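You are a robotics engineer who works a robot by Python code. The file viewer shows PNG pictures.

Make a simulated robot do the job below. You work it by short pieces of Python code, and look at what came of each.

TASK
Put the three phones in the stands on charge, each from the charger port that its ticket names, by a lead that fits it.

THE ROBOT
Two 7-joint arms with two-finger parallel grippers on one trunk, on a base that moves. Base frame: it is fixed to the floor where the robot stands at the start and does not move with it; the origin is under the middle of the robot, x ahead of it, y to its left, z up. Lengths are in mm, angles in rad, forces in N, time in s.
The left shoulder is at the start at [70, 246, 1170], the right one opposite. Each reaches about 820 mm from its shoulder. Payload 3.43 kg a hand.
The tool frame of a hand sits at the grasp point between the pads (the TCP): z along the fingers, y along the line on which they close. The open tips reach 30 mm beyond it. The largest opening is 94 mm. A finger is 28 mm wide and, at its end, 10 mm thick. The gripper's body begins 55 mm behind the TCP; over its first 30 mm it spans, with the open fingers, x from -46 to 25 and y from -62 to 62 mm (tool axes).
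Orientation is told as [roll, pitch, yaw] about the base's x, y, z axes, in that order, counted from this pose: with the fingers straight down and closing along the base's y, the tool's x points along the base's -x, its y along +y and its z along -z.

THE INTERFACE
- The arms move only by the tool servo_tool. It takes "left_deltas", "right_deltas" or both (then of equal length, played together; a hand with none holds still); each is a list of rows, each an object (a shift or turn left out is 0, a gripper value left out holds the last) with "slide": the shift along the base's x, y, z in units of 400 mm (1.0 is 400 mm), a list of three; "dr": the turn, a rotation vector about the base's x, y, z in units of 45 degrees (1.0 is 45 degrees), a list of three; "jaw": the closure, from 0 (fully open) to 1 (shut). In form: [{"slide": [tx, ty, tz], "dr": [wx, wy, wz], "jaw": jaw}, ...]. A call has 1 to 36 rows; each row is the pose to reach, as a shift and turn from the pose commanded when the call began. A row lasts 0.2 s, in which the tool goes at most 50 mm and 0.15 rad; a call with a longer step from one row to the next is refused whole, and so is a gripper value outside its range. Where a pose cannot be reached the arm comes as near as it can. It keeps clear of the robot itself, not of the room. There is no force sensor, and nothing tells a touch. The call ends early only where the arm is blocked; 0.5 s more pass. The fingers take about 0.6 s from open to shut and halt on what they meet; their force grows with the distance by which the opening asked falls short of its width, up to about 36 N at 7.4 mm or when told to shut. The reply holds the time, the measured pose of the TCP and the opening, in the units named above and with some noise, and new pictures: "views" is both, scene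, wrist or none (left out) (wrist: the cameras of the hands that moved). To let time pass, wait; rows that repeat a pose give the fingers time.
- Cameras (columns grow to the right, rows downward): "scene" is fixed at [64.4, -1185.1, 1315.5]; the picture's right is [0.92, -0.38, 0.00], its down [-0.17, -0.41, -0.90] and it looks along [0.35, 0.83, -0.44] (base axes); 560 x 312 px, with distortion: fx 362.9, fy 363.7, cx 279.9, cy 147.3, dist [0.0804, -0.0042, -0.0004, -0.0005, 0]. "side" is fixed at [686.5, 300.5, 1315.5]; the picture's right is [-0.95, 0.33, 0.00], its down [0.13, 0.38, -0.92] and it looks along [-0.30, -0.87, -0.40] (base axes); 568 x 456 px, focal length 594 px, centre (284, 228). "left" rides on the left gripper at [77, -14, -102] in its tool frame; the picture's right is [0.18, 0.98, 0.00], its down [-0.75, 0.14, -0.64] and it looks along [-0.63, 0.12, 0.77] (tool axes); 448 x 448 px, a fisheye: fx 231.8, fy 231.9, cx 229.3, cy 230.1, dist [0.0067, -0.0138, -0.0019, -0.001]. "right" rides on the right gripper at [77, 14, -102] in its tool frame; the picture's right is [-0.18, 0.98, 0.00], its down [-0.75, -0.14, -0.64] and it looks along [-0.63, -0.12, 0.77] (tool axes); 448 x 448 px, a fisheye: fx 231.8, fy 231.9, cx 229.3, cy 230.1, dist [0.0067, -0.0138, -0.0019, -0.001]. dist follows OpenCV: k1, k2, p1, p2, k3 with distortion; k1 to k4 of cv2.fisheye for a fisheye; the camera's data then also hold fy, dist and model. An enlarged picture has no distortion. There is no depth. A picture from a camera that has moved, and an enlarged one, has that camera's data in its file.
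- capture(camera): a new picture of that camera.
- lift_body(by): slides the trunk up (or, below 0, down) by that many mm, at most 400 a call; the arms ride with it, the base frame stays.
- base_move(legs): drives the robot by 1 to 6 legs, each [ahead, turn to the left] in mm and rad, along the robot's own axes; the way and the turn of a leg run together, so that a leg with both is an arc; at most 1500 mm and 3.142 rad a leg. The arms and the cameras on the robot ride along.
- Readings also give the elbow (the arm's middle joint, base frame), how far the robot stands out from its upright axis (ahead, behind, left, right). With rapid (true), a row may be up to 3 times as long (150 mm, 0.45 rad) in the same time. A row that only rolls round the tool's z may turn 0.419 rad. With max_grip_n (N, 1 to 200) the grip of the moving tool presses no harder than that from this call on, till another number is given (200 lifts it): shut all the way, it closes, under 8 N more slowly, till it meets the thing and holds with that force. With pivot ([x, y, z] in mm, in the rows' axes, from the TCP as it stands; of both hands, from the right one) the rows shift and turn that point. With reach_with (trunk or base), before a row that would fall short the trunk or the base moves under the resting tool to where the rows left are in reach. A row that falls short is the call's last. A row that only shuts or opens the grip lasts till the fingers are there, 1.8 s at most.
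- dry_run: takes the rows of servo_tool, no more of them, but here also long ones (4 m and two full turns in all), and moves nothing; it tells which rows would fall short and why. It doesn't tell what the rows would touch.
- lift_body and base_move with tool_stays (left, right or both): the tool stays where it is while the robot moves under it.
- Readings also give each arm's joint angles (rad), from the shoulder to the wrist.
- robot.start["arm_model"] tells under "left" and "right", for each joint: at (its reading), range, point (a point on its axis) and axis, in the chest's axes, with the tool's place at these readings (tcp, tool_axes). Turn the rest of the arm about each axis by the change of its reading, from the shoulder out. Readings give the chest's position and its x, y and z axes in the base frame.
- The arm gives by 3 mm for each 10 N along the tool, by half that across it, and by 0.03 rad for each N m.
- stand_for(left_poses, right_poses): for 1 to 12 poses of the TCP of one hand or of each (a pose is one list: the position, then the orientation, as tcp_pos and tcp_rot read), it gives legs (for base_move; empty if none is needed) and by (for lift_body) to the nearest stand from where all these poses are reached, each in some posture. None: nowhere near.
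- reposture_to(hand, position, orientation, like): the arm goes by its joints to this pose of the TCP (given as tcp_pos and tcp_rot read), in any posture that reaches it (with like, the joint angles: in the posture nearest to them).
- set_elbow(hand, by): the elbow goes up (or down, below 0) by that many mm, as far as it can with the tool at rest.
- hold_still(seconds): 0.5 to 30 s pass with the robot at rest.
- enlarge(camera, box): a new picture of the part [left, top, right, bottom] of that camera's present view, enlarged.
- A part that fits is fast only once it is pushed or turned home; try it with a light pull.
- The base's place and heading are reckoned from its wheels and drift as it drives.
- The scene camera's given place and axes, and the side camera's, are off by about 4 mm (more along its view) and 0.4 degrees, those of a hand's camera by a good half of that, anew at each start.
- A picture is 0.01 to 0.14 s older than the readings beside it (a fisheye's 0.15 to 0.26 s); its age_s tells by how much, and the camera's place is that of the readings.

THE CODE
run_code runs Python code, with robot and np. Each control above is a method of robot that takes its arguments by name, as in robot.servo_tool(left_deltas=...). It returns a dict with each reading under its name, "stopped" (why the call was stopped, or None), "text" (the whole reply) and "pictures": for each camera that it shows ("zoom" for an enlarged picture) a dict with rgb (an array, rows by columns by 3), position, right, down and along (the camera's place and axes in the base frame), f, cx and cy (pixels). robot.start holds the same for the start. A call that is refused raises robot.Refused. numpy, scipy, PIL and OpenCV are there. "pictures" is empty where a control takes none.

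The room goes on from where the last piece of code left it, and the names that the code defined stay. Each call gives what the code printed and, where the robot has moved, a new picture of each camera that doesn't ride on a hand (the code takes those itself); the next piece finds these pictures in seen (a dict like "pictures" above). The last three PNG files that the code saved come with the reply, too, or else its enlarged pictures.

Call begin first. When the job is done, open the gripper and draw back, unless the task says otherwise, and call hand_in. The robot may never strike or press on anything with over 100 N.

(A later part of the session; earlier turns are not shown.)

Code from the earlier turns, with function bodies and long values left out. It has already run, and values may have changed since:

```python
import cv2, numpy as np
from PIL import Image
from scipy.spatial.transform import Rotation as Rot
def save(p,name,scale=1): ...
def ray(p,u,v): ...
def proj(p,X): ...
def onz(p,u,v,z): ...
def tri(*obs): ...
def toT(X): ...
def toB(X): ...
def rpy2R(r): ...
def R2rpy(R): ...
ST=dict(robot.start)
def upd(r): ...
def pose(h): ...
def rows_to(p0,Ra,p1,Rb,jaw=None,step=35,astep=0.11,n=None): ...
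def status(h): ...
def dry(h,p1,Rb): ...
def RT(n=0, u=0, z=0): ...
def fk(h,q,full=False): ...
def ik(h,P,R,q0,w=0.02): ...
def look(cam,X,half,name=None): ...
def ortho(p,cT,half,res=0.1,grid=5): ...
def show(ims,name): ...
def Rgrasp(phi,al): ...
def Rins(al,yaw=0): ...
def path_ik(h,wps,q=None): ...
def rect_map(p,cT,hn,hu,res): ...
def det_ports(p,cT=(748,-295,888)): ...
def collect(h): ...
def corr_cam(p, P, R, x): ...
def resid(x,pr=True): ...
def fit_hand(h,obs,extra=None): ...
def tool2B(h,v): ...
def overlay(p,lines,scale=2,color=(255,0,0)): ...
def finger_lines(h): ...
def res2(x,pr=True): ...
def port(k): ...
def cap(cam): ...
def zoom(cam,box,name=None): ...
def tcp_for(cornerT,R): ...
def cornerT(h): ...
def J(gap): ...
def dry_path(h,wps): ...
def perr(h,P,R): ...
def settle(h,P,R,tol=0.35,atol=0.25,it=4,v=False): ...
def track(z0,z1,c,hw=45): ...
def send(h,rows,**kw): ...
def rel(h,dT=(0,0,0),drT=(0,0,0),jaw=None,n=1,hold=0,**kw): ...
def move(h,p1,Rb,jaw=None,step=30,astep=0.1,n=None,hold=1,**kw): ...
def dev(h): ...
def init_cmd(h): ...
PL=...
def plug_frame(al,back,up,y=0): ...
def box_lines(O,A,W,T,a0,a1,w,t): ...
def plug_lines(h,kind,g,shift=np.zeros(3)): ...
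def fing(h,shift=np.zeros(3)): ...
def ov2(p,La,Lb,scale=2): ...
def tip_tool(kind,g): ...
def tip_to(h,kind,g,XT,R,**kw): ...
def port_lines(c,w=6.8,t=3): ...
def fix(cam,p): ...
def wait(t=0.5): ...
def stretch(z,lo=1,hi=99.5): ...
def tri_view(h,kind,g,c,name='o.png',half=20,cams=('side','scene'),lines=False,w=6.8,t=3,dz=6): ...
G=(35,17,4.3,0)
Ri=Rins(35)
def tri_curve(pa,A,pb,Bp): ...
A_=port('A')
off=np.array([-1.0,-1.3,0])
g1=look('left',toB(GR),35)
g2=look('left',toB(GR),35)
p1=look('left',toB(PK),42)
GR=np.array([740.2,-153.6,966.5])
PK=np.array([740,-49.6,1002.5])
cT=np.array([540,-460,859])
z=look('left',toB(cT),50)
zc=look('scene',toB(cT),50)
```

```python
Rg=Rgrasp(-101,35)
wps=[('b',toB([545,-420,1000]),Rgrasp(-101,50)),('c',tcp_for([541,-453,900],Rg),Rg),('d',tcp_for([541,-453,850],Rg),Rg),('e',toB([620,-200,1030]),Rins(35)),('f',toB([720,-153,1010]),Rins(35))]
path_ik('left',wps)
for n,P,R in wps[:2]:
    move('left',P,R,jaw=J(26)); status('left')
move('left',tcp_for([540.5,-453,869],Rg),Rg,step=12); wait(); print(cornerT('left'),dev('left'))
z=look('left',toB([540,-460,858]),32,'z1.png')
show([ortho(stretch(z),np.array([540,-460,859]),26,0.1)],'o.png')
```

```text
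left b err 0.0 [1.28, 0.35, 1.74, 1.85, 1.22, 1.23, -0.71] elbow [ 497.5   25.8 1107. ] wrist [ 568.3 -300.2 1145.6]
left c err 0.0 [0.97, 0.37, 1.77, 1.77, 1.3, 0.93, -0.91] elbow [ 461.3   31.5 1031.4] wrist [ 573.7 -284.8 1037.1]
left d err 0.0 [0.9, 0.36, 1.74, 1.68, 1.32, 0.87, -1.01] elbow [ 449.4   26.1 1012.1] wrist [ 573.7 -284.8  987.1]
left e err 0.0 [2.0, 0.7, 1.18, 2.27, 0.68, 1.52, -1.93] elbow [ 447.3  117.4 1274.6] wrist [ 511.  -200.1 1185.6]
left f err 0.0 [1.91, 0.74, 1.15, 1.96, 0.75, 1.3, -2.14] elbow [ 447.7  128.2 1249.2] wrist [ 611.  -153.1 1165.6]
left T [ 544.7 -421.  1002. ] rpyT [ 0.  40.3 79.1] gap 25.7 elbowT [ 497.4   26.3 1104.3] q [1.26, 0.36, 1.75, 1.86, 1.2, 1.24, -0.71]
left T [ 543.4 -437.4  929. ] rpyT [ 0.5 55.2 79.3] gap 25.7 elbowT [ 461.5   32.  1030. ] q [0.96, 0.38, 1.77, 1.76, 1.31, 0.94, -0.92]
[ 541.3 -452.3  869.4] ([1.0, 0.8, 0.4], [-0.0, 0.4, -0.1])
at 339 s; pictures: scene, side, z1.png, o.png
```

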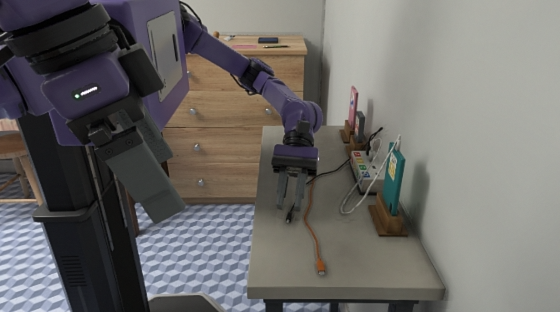

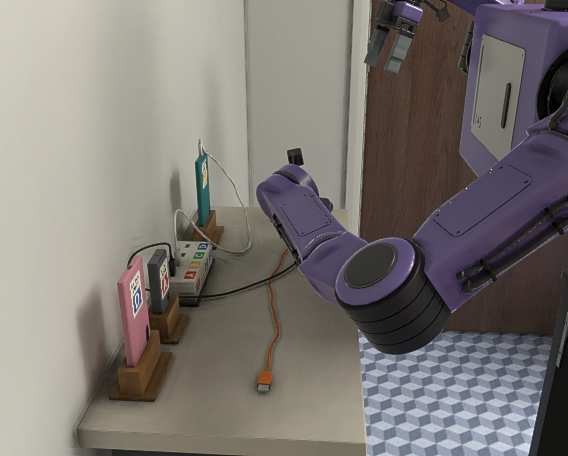

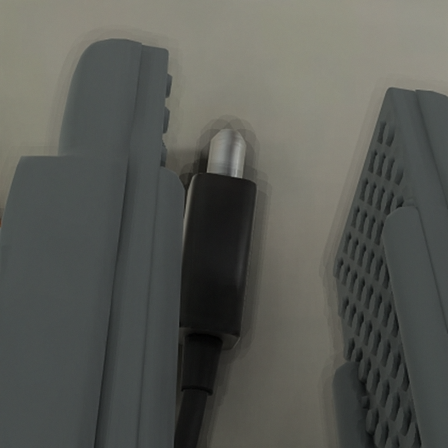

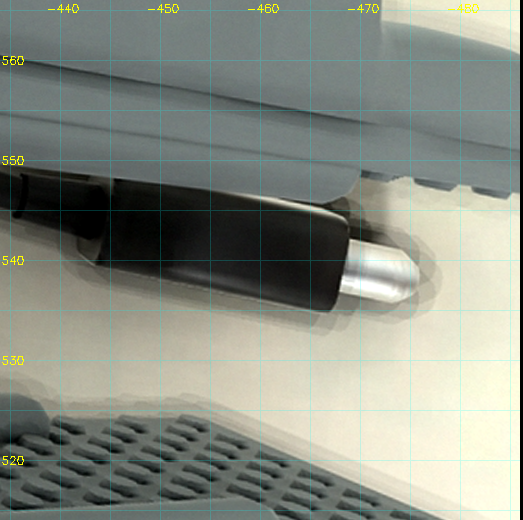

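```python
for z in (857,853,850.3):
    move('left',tcp_for([541.6,-454.4,z],Rg),Rg,step=6,jaw=J(20)); print(cornerT('left'),dev('left'))
wait()
z=look('scene',toB([540,-460,858]),25,'z1.png')
rel('left',jaw=1,max_grip_n=200); print(ST['left_finger_gap'],dev('left'))
rel('left',(3,15,35),n=4,hold=1); wait(); print(ST['left_finger_gap'])
PL['O']['tl']=9
G=(35,14,4.8,0)
z=look('scene',tool2B('left',[-5,0,30]),25,'z2.png')
z=look('left',tool2B('left',[-5,0,30]),25); Image.fromarray(ov2(stretch(z),plug_lines('left','O',G),[],1.3)).save('z3.png')
```

```text
[ 542.3 -454.2  857. ] ([0.9, 0.2, -0.0], [-0.0, 0.4, -0.1])
[ 541.9 -454.7  853.6] ([0.5, -0.3, 0.6], [-0.0, 0.4, -0.1])
[ 541.5 -454.7  852.4] ([0.1, -0.2, 2.1], [-0.0, 0.4, -0.1])
8.7 ([0.1, -0.4, 1.9], [-0.0, 0.4, -0.1])
8.7
at 345 s; pictures: scene, side, z1.png, z2.png, z3.png
```

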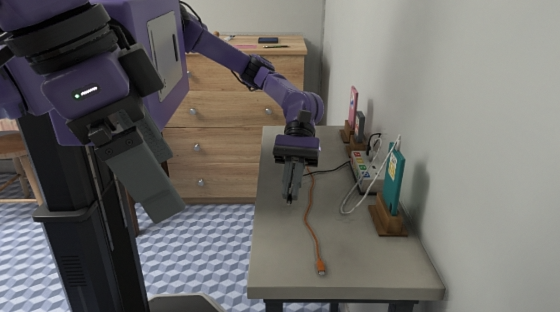

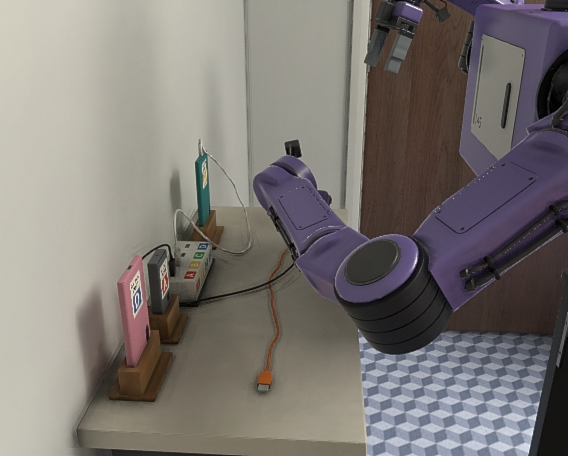

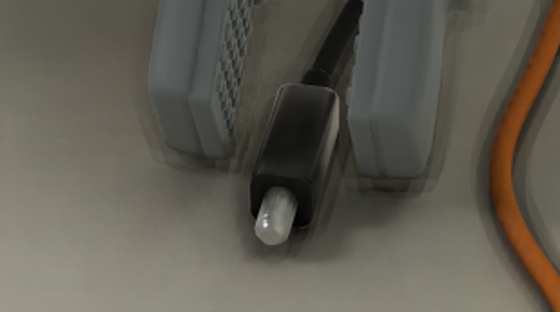

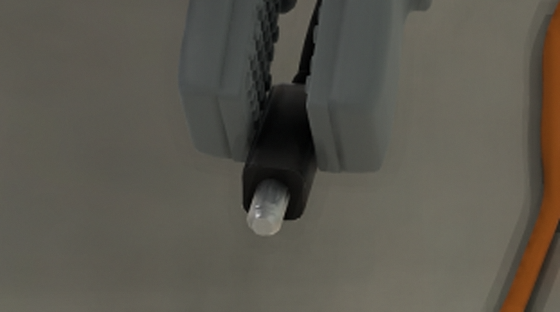

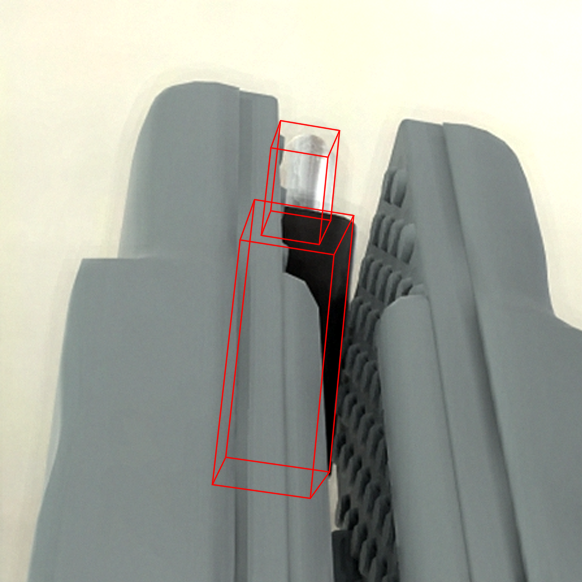

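```python
Rm=Rot.from_rotvec(Rot.from_matrix(Ri@Rg.T).as_rotvec()*0.45).as_matrix()@Rg
move('left',toB([560,-370,990]),Rg,step=20)
move('left',toB([590,-290,1040]),Rm,step=15,astep=0.07)
z=look('scene',toB([660,-260,940]),170,'z1.png')
move('left',toB([640,-180,1050]),Ri,step=15,astep=0.07); wait()
status('left')
z=look('scene',toB([660,-220,940]),170,'z2.png')
z=look('side',toB([660,-200,940]),150,'z3.png')
```

```text
left T [ 639.3 -180.1 1051. ] rpyT [  0.1 -34.8  -0. ] gap 8.7 elbowT [ 435.5  138.9 1253.3] q [1.92, 0.8, 1.3, 2.23, 0.67, 1.58, -2.11]
at 354 s; pictures: scene, side, z1.png, z2.png, z3.png
```

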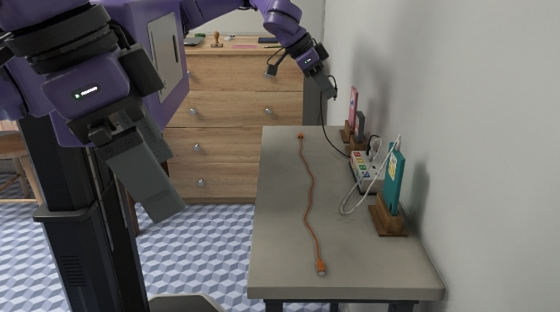

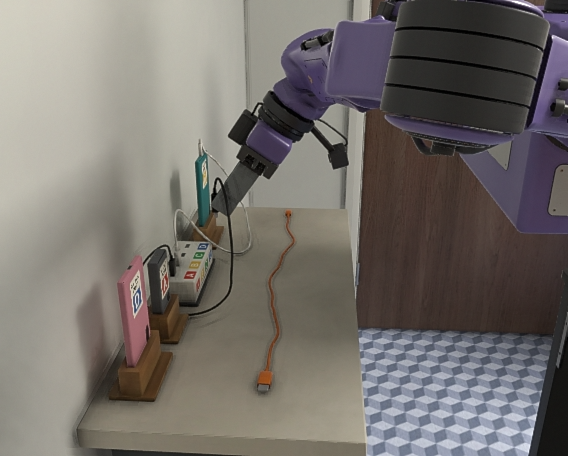

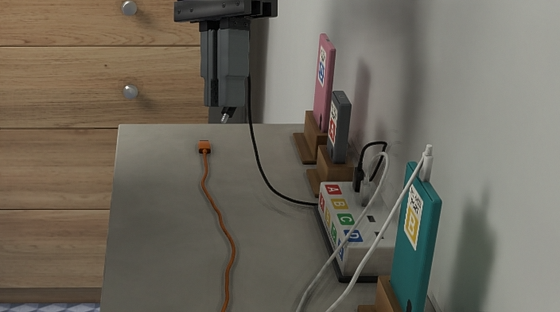

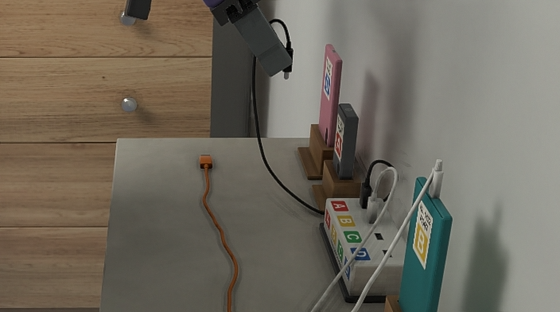

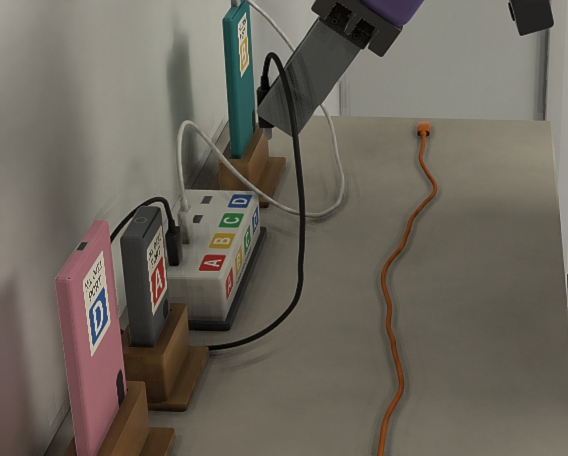

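```python
tip_to('left','O',G,GR+[-30,-3,35],Ri,step=10)
tip_to('left','O',G,GR+[0,-0.7,20],Ri,step=8)
tip_to('left','O',G,GR+[0,-0.7,8],Ri,step=6)
Z=tri_view('left','O',G,GR,'o1.png',half=24,dz=12,w=3.35,t=3.35)
Z=tri_view('left','O',G,GR,'o2.png',half=24,dz=12,lines=True,w=3.35,t=3.35)
```

```text
tip read [ 710.8 -156.6 1002. ] dev ([0.7, -0.1, 0.6], [0.1, 0.2, 0.1]) gap 8.7
tip read [ 740.  -154.9  986.2] dev ([-0.1, -0.7, -0.2], [0.1, 0.2, 0.1]) gap 8.7
tip read [ 739.7 -155.3  974.3] dev ([-0.5, -0.8, -0.2], [-0.1, 0.0, -0.3]) gap 8.7
at 359 s; pictures: scene, side, o1.png, o2.png
```

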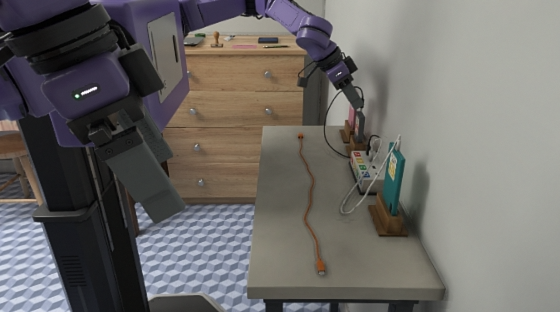

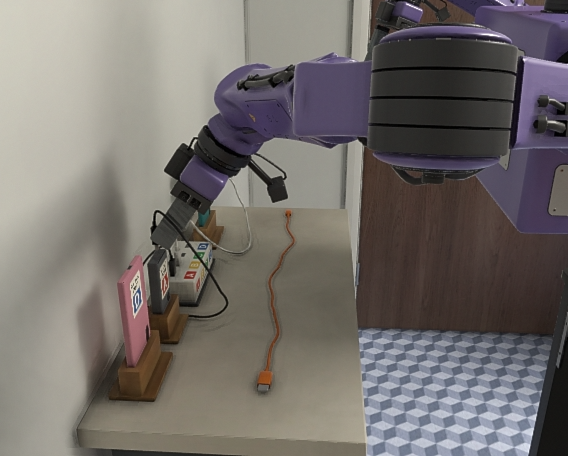

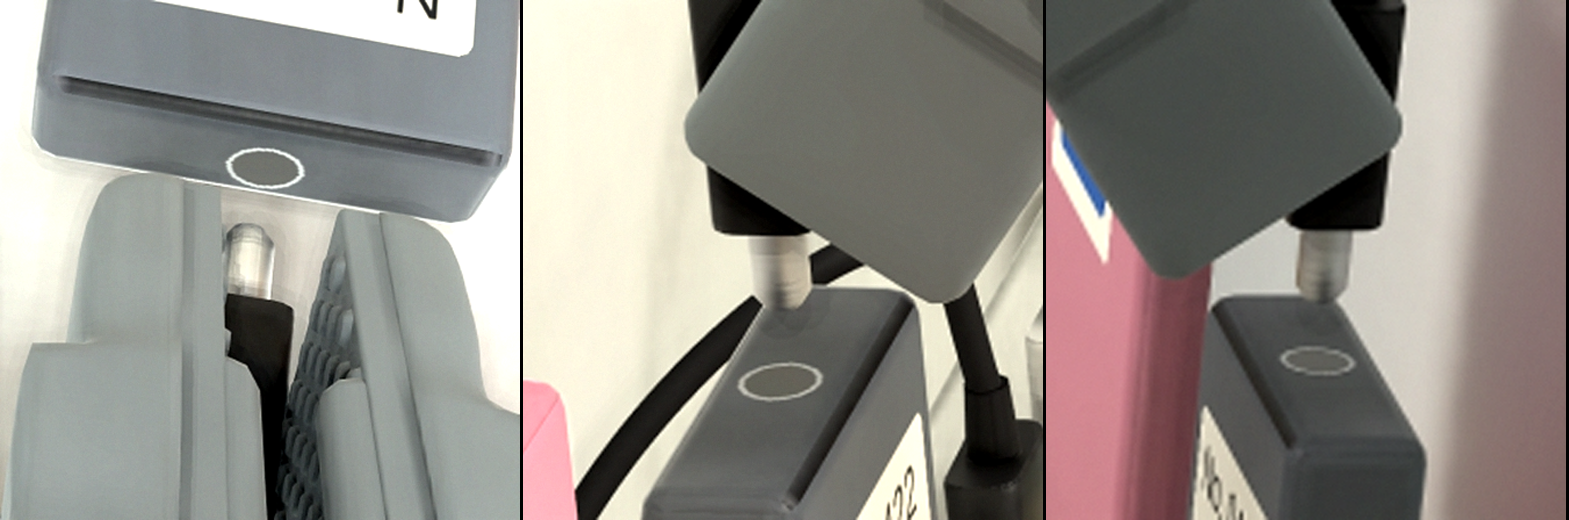

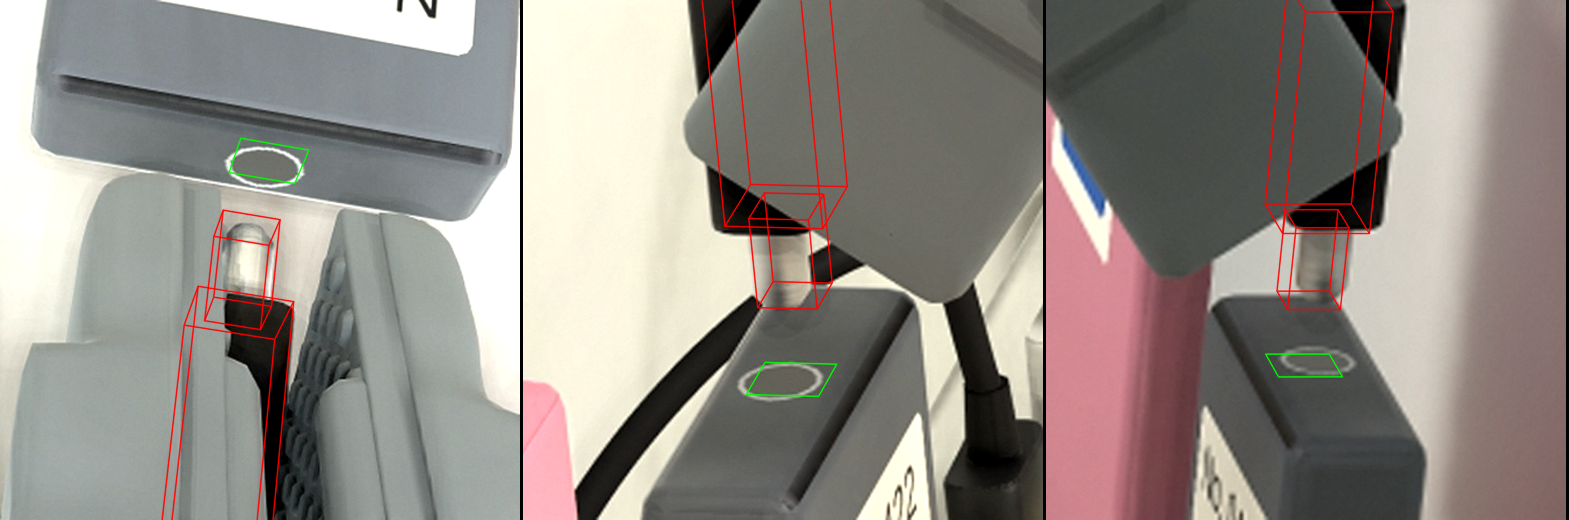

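```python
off=np.array([0.6,0.4,0])
tip_to('left','O',G,GR+off+[0,0,1.5],Ri,n=2)
Z=tri_view('left','O',G,GR,'o1.png',half=16,dz=4)
```

```text
tip read [ 740.2 -155.2  967.1] dev ([-0.6, -2.1, -0.8], [0.0, 0.1, 0.1]) gap 8.7
at 360 s; pictures: scene, side, o1.png
```

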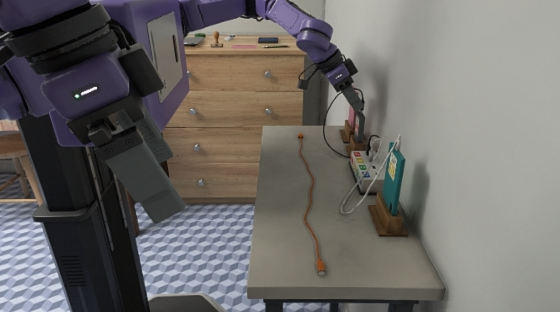

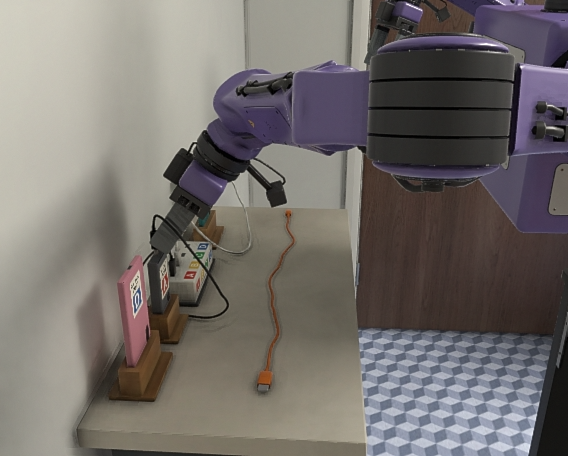

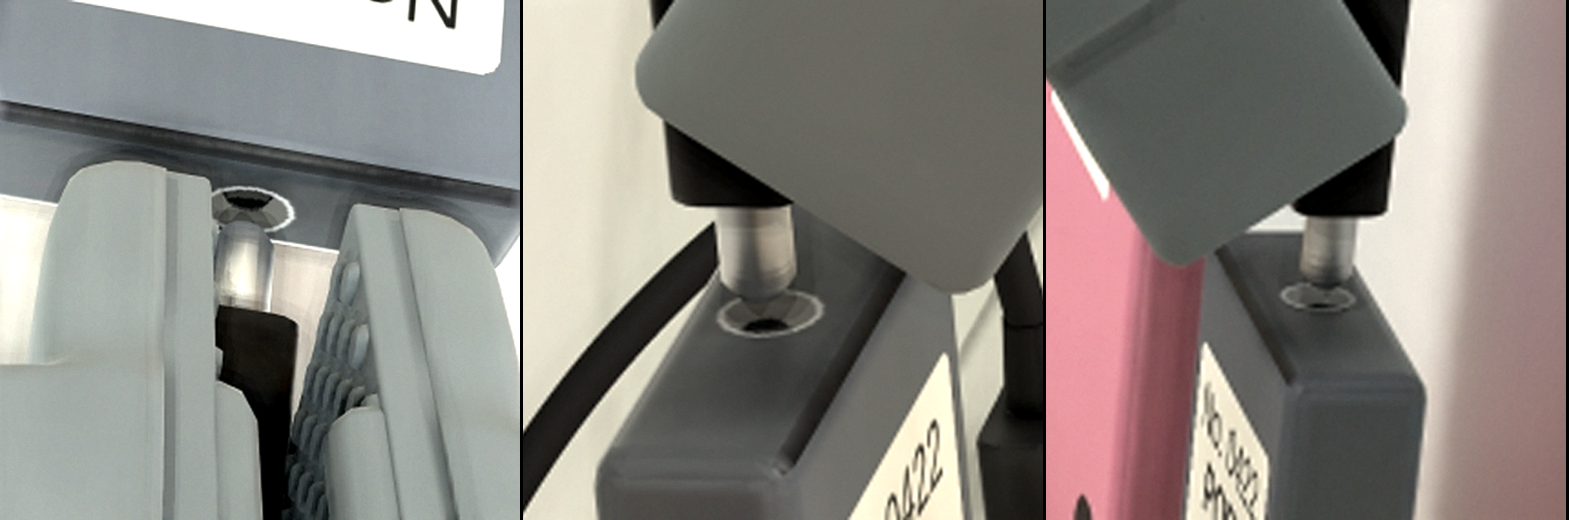

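```python
off=np.array([0.0,0.5,0])
for dz in (-1.5,-4,-6.5):
    tip_to('left','O',G,GR+off+[0,0,dz],Ri,n=2)
Z=tri_view('left','O',G,GR,'o1.png',half=16,dz=4)
```

```text
tip read [ 740.5 -153.6  965.5] dev ([0.3, -0.4, 0.5], [-0.1, -0.1, -0.1]) gap 8.7
tip read [ 740.4 -154.5  964.4] dev ([0.1, -1.4, 1.9], [-0.0, -0.1, -0.0]) gap 8.7
tip read [ 739.6 -153.2  962.4] dev ([-0.8, 0.0, 2.3], [-0.1, -0.2, -0.2]) gap 8.7
at 363 s; pictures: scene, side, o1.png
```

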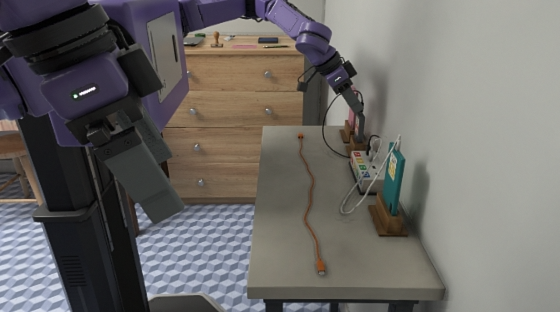

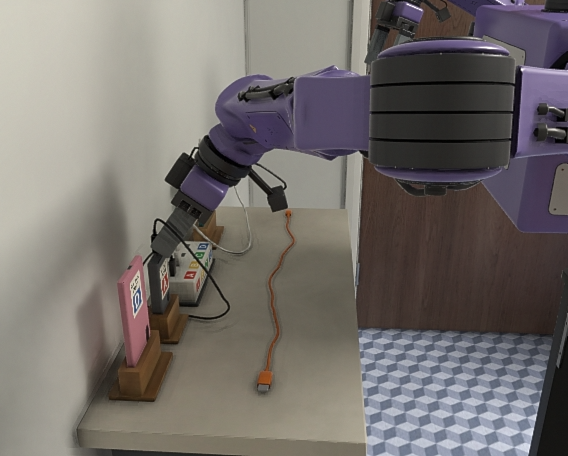

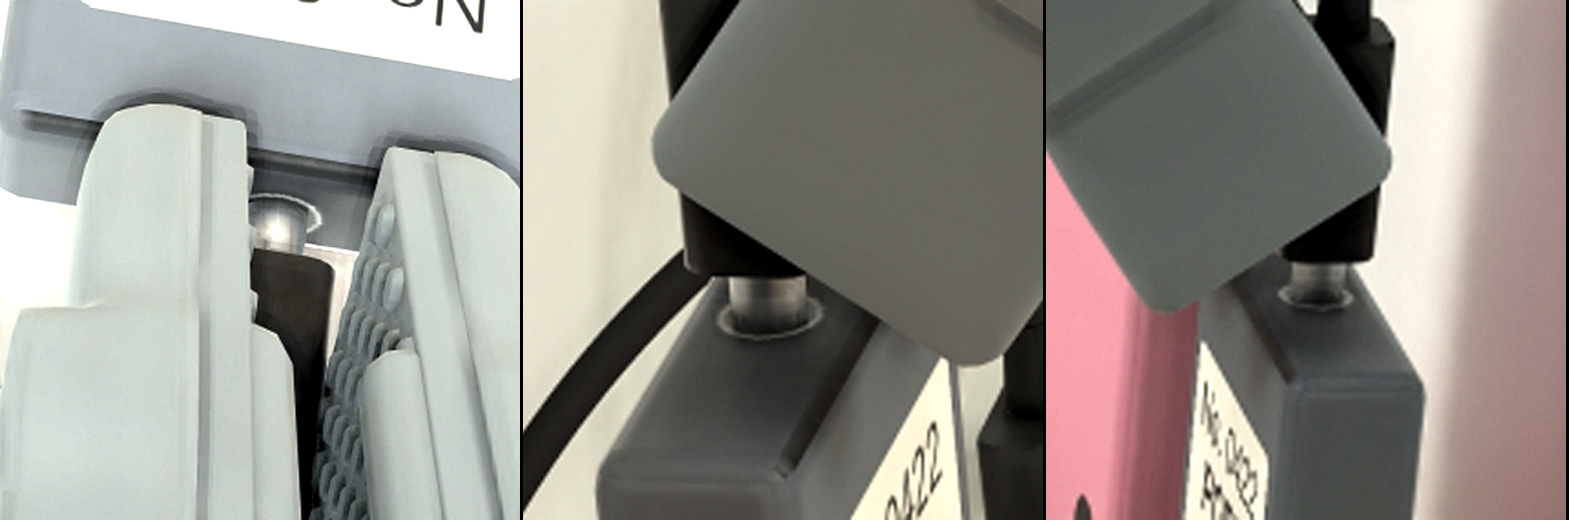

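```python
for dz in (-9,-11.5,-13.5):
    tip_to('left','O',G,GR+off+[0,0,dz],Ri,n=2)
Z=tri_view('left','O',G,GR,'o1.png',half=16,dz=4)
```

```text
tip read [ 739.9 -153.2  961.5] dev ([-0.6, 0.0, 3.9], [-0.0, -0.4, -0.2]) gap 8.7
tip read [ 740.  -153.3  960.7] dev ([-0.7, -0.0, 5.4], [-0.1, -0.7, -0.2]) gap 8.7
tip read [ 739.6 -154.4  956.6] dev ([-0.9, -1.3, 3.5], [0.0, -0.4, 0.0]) gap 8.7
at 366 s; pictures: scene, side, o1.png
```

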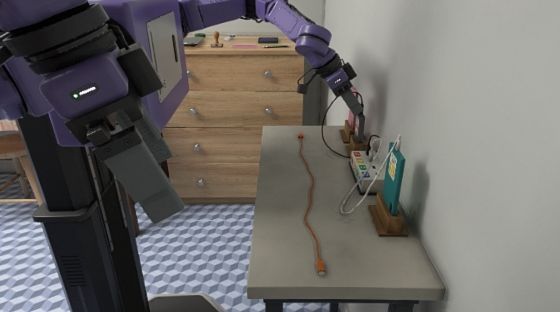

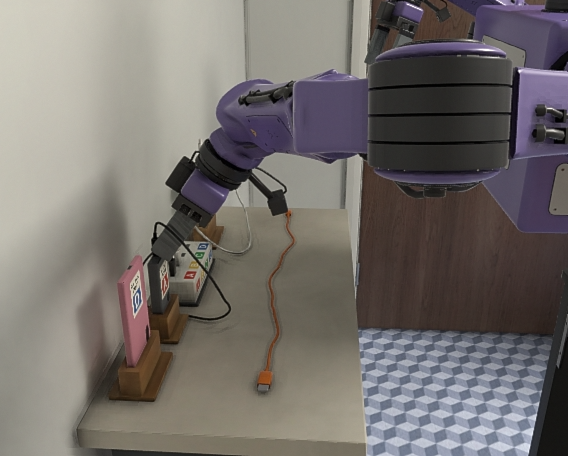

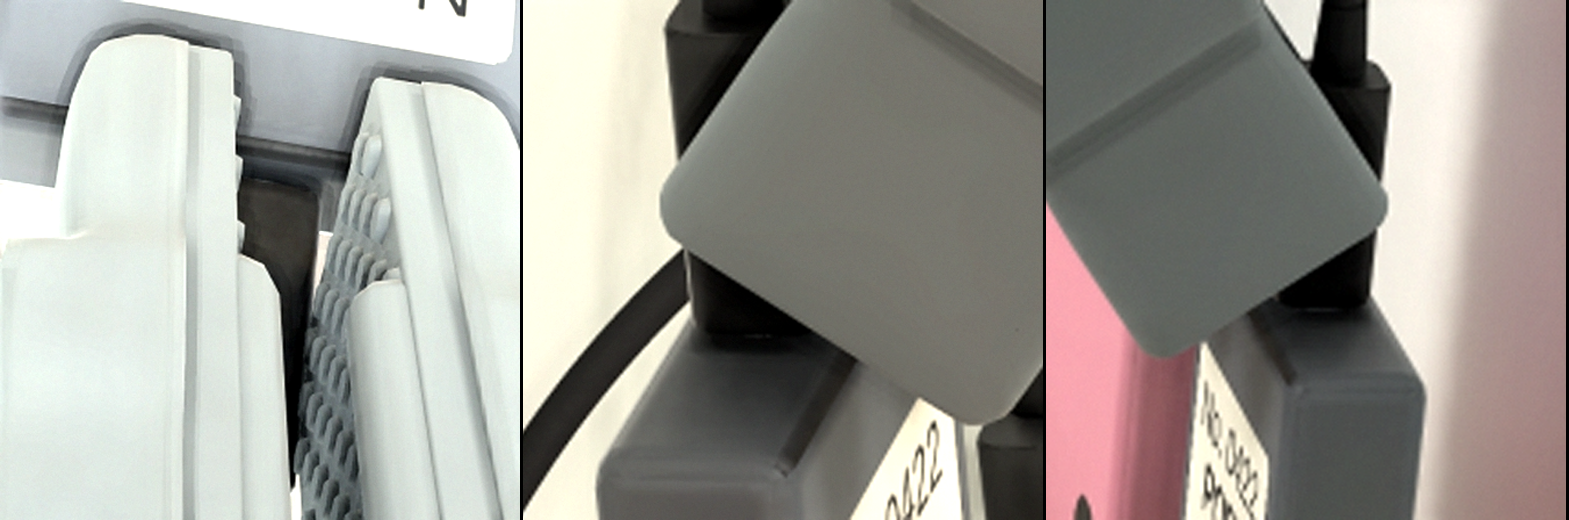

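```python
tip_to('left','O',G,GR+off+[0,0,-16.5],Ri,n=2)
Z=tri_view('left','O',G,GR,'o1.png',half=16,dz=4)
tip_to('left','O',G,GR+off+[0,0,-10],Ri,n=3)
tip_to('left','O',G,GR+off+[0,0,-7.5],Ri,n=2)
Z=tri_view('left','O',G,GR,'o2.png',half=16,dz=4)
```

```text
tip read [ 740.3 -153.4  958.2] dev ([-0.5, -0.3, 7.8], [-0.0, -0.9, -0.1]) gap 8.7
tip read [ 739.6 -153.4  958.1] dev ([-0.5, -0.2, 1.7], [-0.0, 0.2, -0.2]) gap 8.7
tip read [ 740.  -153.5  960. ] dev ([0.0, -0.4, 1.1], [0.0, 0.3, -0.0]) gap 8.7
at 369 s; pictures: scene, side, o1.png, o2.png
```

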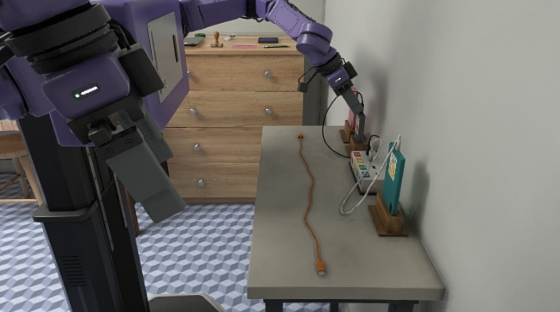

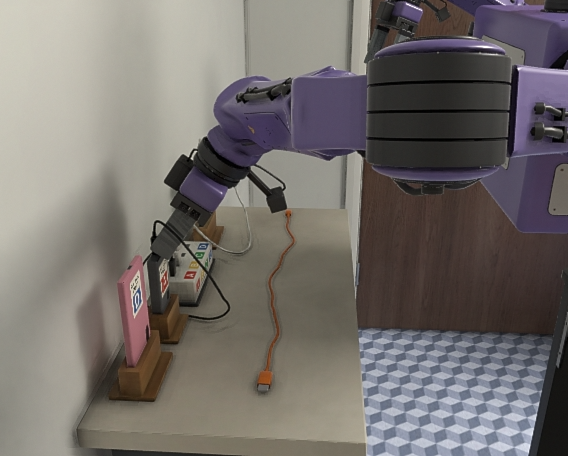

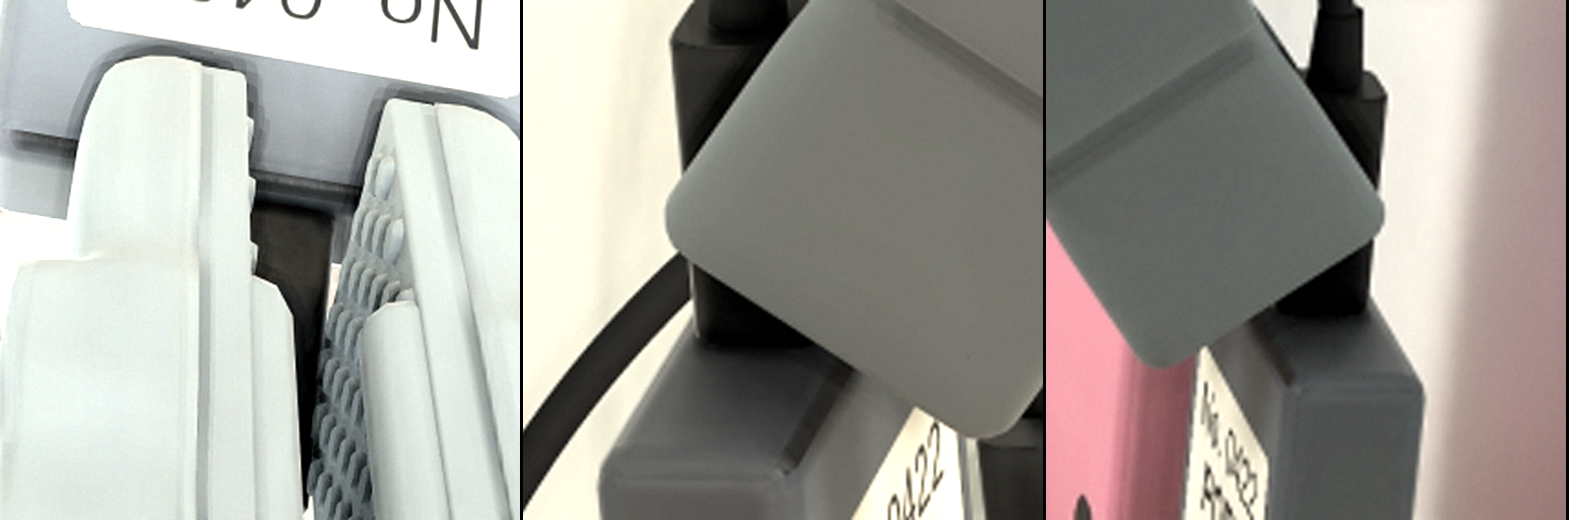

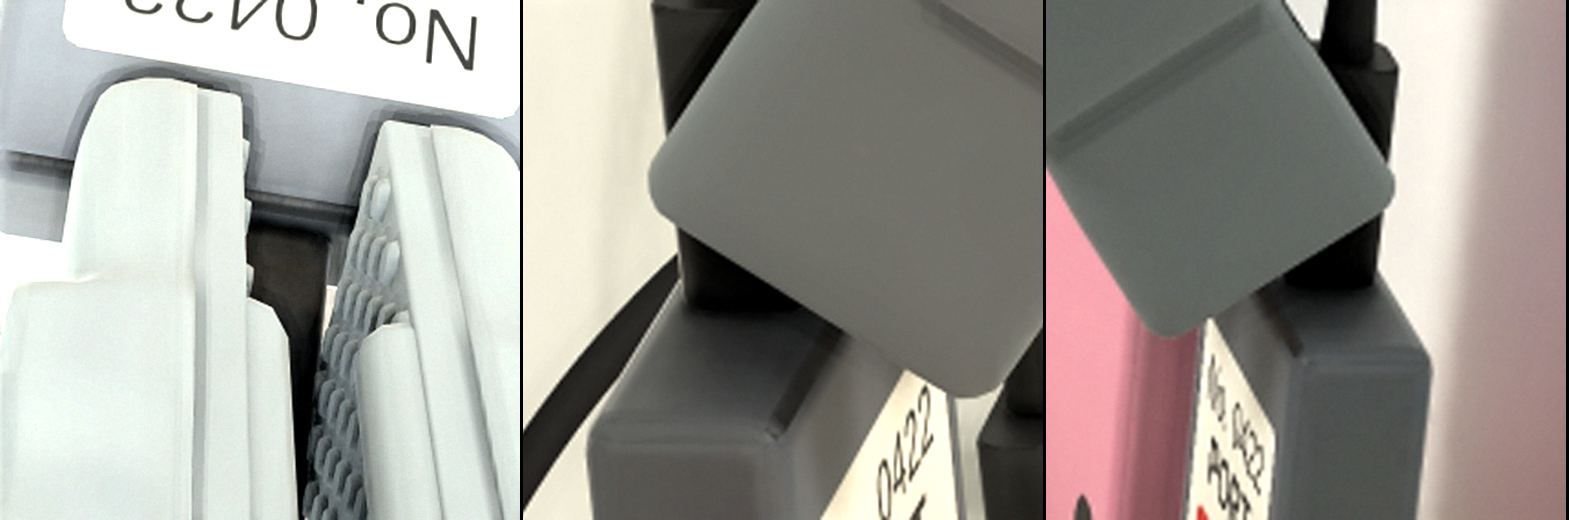

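```python
tip_to('left','O',G,GR+off+[0,0,-13],Ri,n=3)
tip_to('left','O',G,GR+off+[0,0,-10.5],Ri,n=1)
rel('left',jaw=J(15)); print(ST['left_finger_gap'])
rel('left',(-16,0,5),n=4)
z=look('side',toB([700,-170,970]),70,'z1.png')
rel('left',(-30,-25,10),n=4)
rel('left',(-50,-20,60),n=4,hold=1); wait()
z=look('side',toB([690,-200,940]),130,'z2.png')
p=cap('left'); save(p,'l.png',2)
```

```text
tip read [ 740.3 -153.3  957.4] dev ([-0.1, -0.2, 3.8], [0.0, -0.4, 0.0]) gap 8.7
tip read [ 740.  -153.2  957.3] dev ([-0.2, -0.0, 1.3], [-0.0, -0.1, -0.0]) gap 8.7
15.0
at 376 s; pictures: scene, side, z1.png, z2.png, l.png
```

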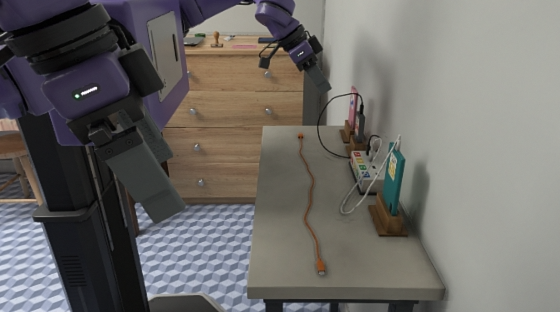

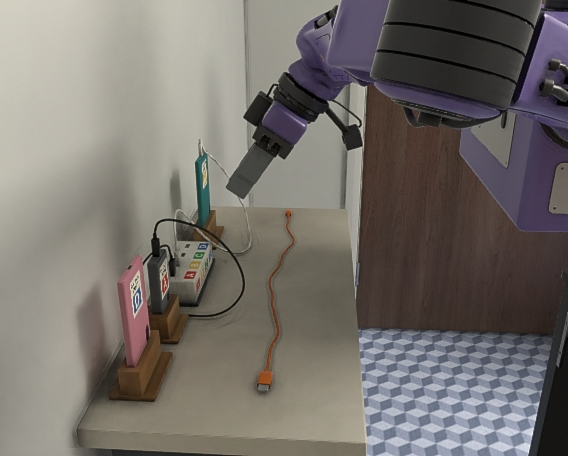

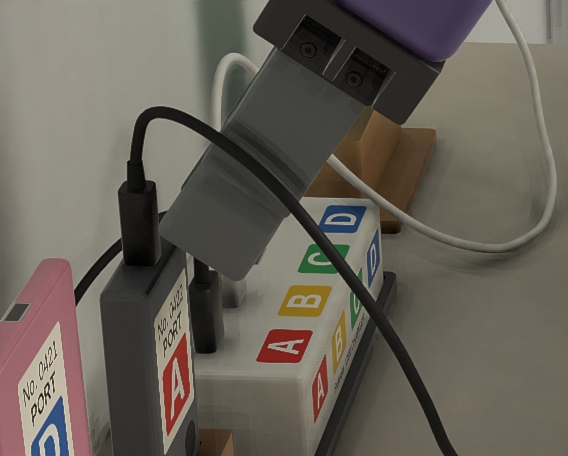

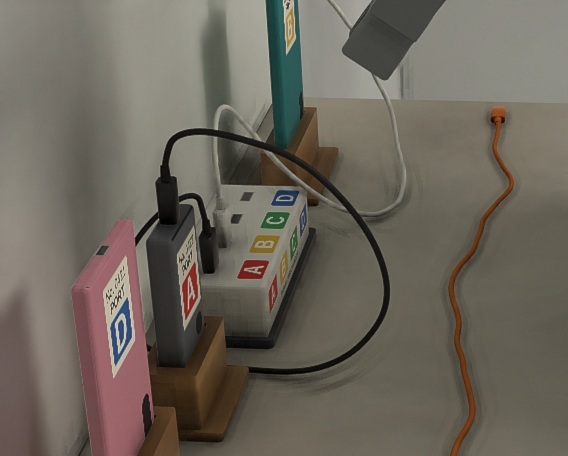

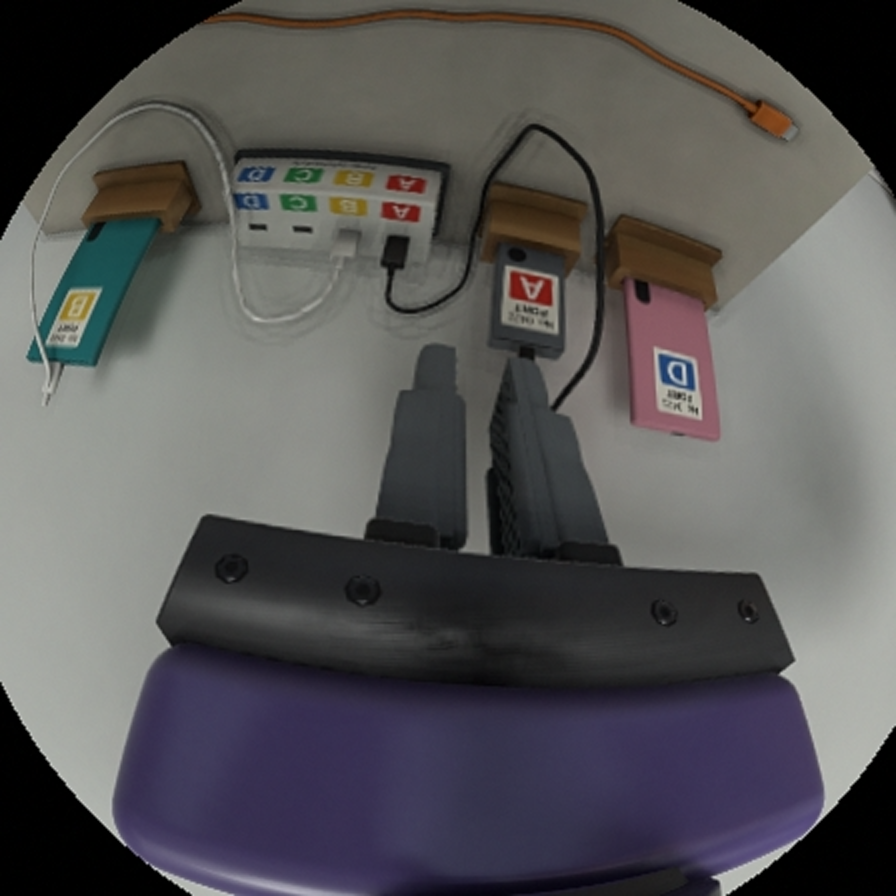

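```python
Rg=Rgrasp(-89.5,35)
wps=[('a',toB([570,-380,1100]),Rins(20,20)),('b',toB([570,-480,1020]),Rgrasp(-89.5,55)),('c',tcp_for([590,-591,900],Rg),Rg),('d',tcp_for([592,-591,850],Rg),Rg)]
path_ik('left',wps)
for n,P,R in wps[:3]:
    move('left',P,R,jaw=J(26)); status('left')
move('left',tcp_for([591,-591,868],Rg),Rg,step=12); wait(); print(cornerT('left'),dev('left'))
z=look('left',toB([592,-595,857]),30,'z1.png')
show([ortho(z,np.array([592,-595,856.5]),26,0.1)],'o.png')
```

```text
left a err 0.0 [1.96, 0.03, 1.52, 1.7, 0.97, 1.99, -1.82] elbow [ 498.4  -67.1 1294.8] wrist [ 508.9 -402.3 1278.5]
left b err 0.0 [1.17, 0.07, 1.91, 1.66, 0.81, 1.52, -0.56] elbow [ 500.7  -55.8 1082.4] wrist [ 569.1 -371.1 1175.7]
left c err 0.0 [0.84, -0.14, 1.95, 1.28, 0.86, 0.99, -0.76] elbow [ 446.7 -117.  1004.7] wrist [ 588.5 -419.7 1037.1]
left d err 0.0 [0.77, -0.16, 1.94, 1.17, 0.91, 0.91, -0.87] elbow [ 432.7 -123.3  991.3] wrist [ 590.5 -419.7  987.1]
left T [ 570.4 -378.8 1099.3] rpyT [  0.  -19.6  20.1] gap 25.9 elbowT [ 498.8  -67.8 1291.9] q [1.96, 0.04, 1.52, 1.69, 0.98, 1.99, -1.83]
left T [ 568.7 -479.2 1020.9] rpyT [ 0.2 35.4 90.8] gap 25.9 elbowT [ 500.2  -55.6 1080. ] q [1.16, 0.07, 1.92, 1.66, 0.8, 1.53, -0.56]
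left T [ 589.2 -574.7  930.4] rpyT [-0.2 55.1 90.3] gap 25.9 elbowT [ 449.  -116.6 1004.5] q [0.84, -0.14, 1.95, 1.28, 0.88, 0.99, -0.76]
[ 590.4 -590.8  868.6] ([-0.6, 0.3, 0.6], [-0.1, -0.0, -0.3])
at 385 s; pictures: scene, side, z1.png, o.png
```

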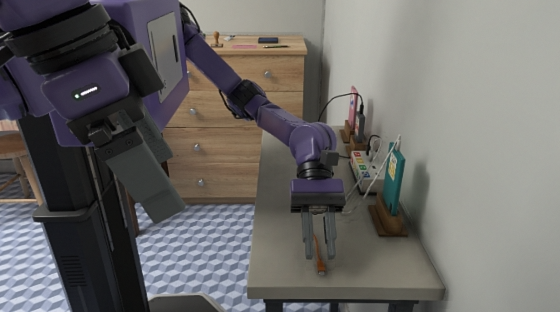

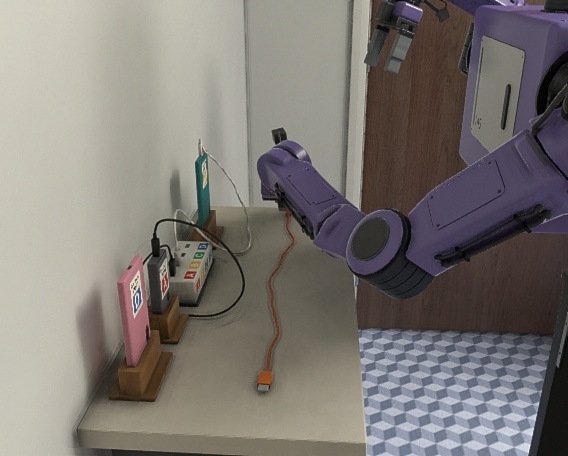

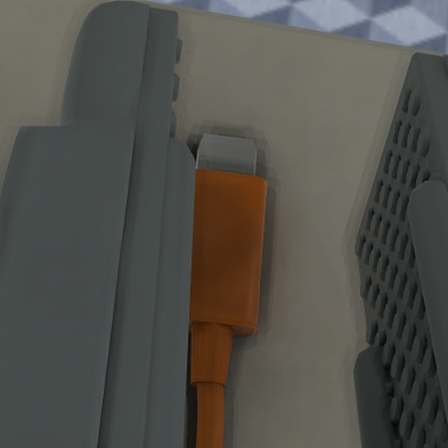

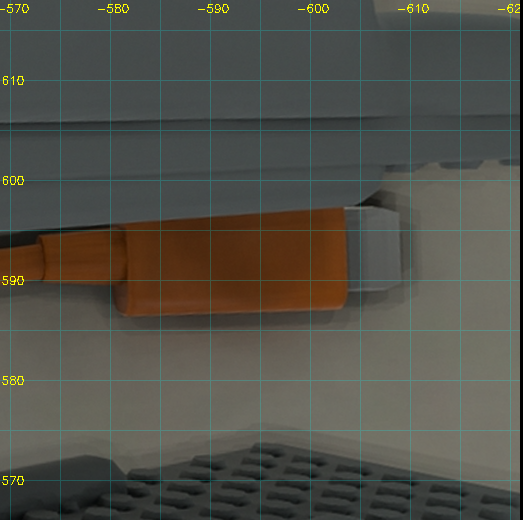

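```python
Rg=Rgrasp(-88.5,35)
for z in (857,853,850.5,849.3):
    move('left',tcp_for([592.8,-590.3,z],Rg),Rg,step=6,jaw=J(21)); print(cornerT('left'),dev('left'))
wait()
z=look('scene',toB([592,-595,858]),25,'z1.png')
rel('left',jaw=1,max_grip_n=200); print(ST['left_finger_gap'],dev('left'))
rel('left',(-3,3,35),n=4,hold=1); wait(); print(ST['left_finger_gap'])
G=(35,14,3.6,0)
z=look('scene',tool2B('left',[-5,0,30]),25,'z2.png')
z=look('left',tool2B('left',[-5,0,30]),25); Image.fromarray(ov2(stretch(z),plug_lines('left','C',G),[],1.3)).save('z3.png')
```

```text
[ 592.1 -590.1  857.7] ([-0.8, 0.3, 0.6], [-0.2, -0.1, -0.1])
[ 592.  -589.8  853.6] ([-0.9, 0.6, 0.5], [-0.2, -0.1, -0.1])
[ 592.1 -591.2  850.9] ([-0.8, -0.7, 0.3], [-0.2, -0.1, -0.1])
[ 592.  -591.2  850.8] ([-0.8, -0.7, 1.4], [-0.3, -0.1, -0.2])
10.9 ([-0.6, -0.7, 1.4], [-0.4, -0.1, -0.2])
10.9
at 390 s; pictures: scene, side, z1.png, z2.png, z3.png
```

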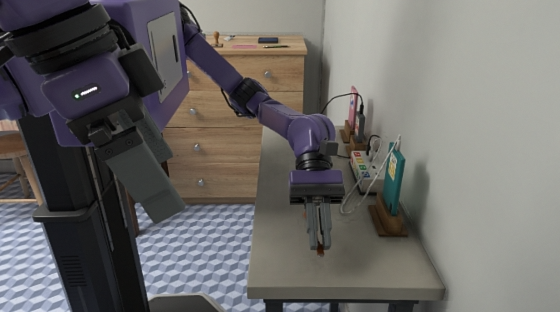

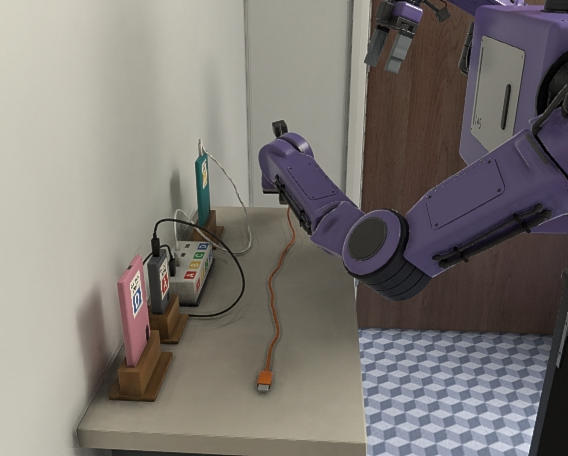

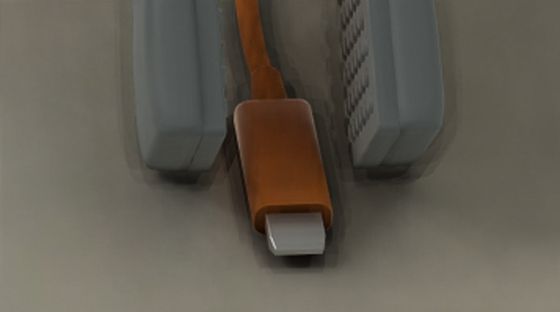

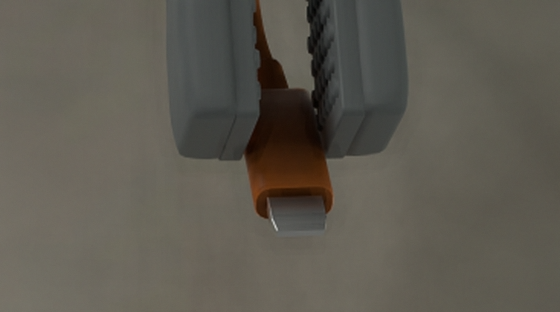

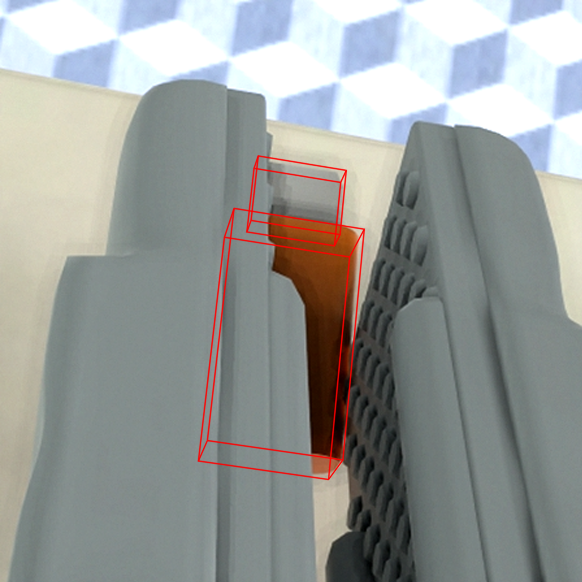

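```python
R3=Rins(40,-8)
Rm=Rot.from_rotvec(Rot.from_matrix(R3@Rg.T).as_rotvec()*0.45).as_matrix()@Rg
wps=[('a',toB([570,-580,1050]),Rg),('b',toB([550,-540,1170]),Rm),('c',toB([530,-485,1230]),R3),('d',toB([520,-485,1300]),R3)]
path_ik('left',wps); dry_path('left',[(P,R) for n,P,R in wps])
```

```text
left a err 0.0 [1.02, -0.16, 2.01, 1.47, 0.77, 1.19, -0.53] elbow [ 476.1 -120.4 1048.3] wrist [ 565.9 -424.4 1159. ]
left b err 0.0 [1.73, -0.23, 1.89, 1.33, 0.99, 1.73, -1.32] elbow [ 500.8 -141.3 1237.1] wrist [ 526.3 -459.7 1340.6]
left c err 0.0 [2.27, -0.2, 1.66, 1.53, 0.95, 1.9, -2.14] elbow [ 440.7 -133.9 1367.3] wrist [ 409.  -468.1 1375.5]
left d err 0.0 [2.4, -0.2, 1.73, 1.38, 1.02, 1.98, -2.31] elbow [ 413.9 -136.7 1393.4] wrist [ 399.  -468.1 1445.6]
every row is in reach
at 390 s; pictures: scene, side
```

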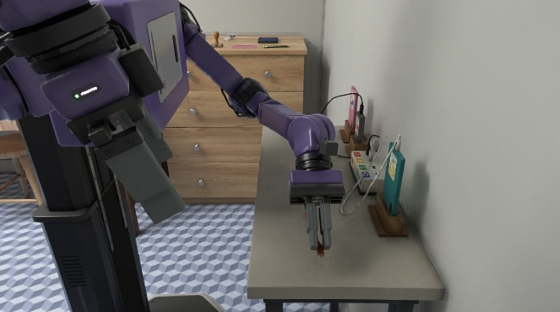

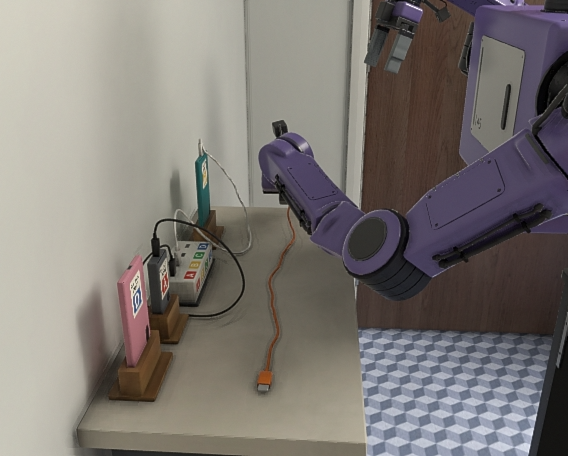

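```python
for i,(n,P,R) in enumerate(wps):
    move('left',P,R,step=12,astep=0.06)
    if i>0:
        wait(0.5); z=look('side',toB([600,-300,950]),230,f'z{i}.png')
status('left')
```

```text
left T [ 519.4 -485.8 1298.6] rpyT [ -0.2 -39.8  -8. ] gap 10.9 elbowT [ 412.1 -137.2 1392.3] q [2.4, -0.2, 1.72, 1.38, 1.04, 1.97, -2.3]
at 407 s; pictures: scene, side, z1.png, z2.png, z3.png
```

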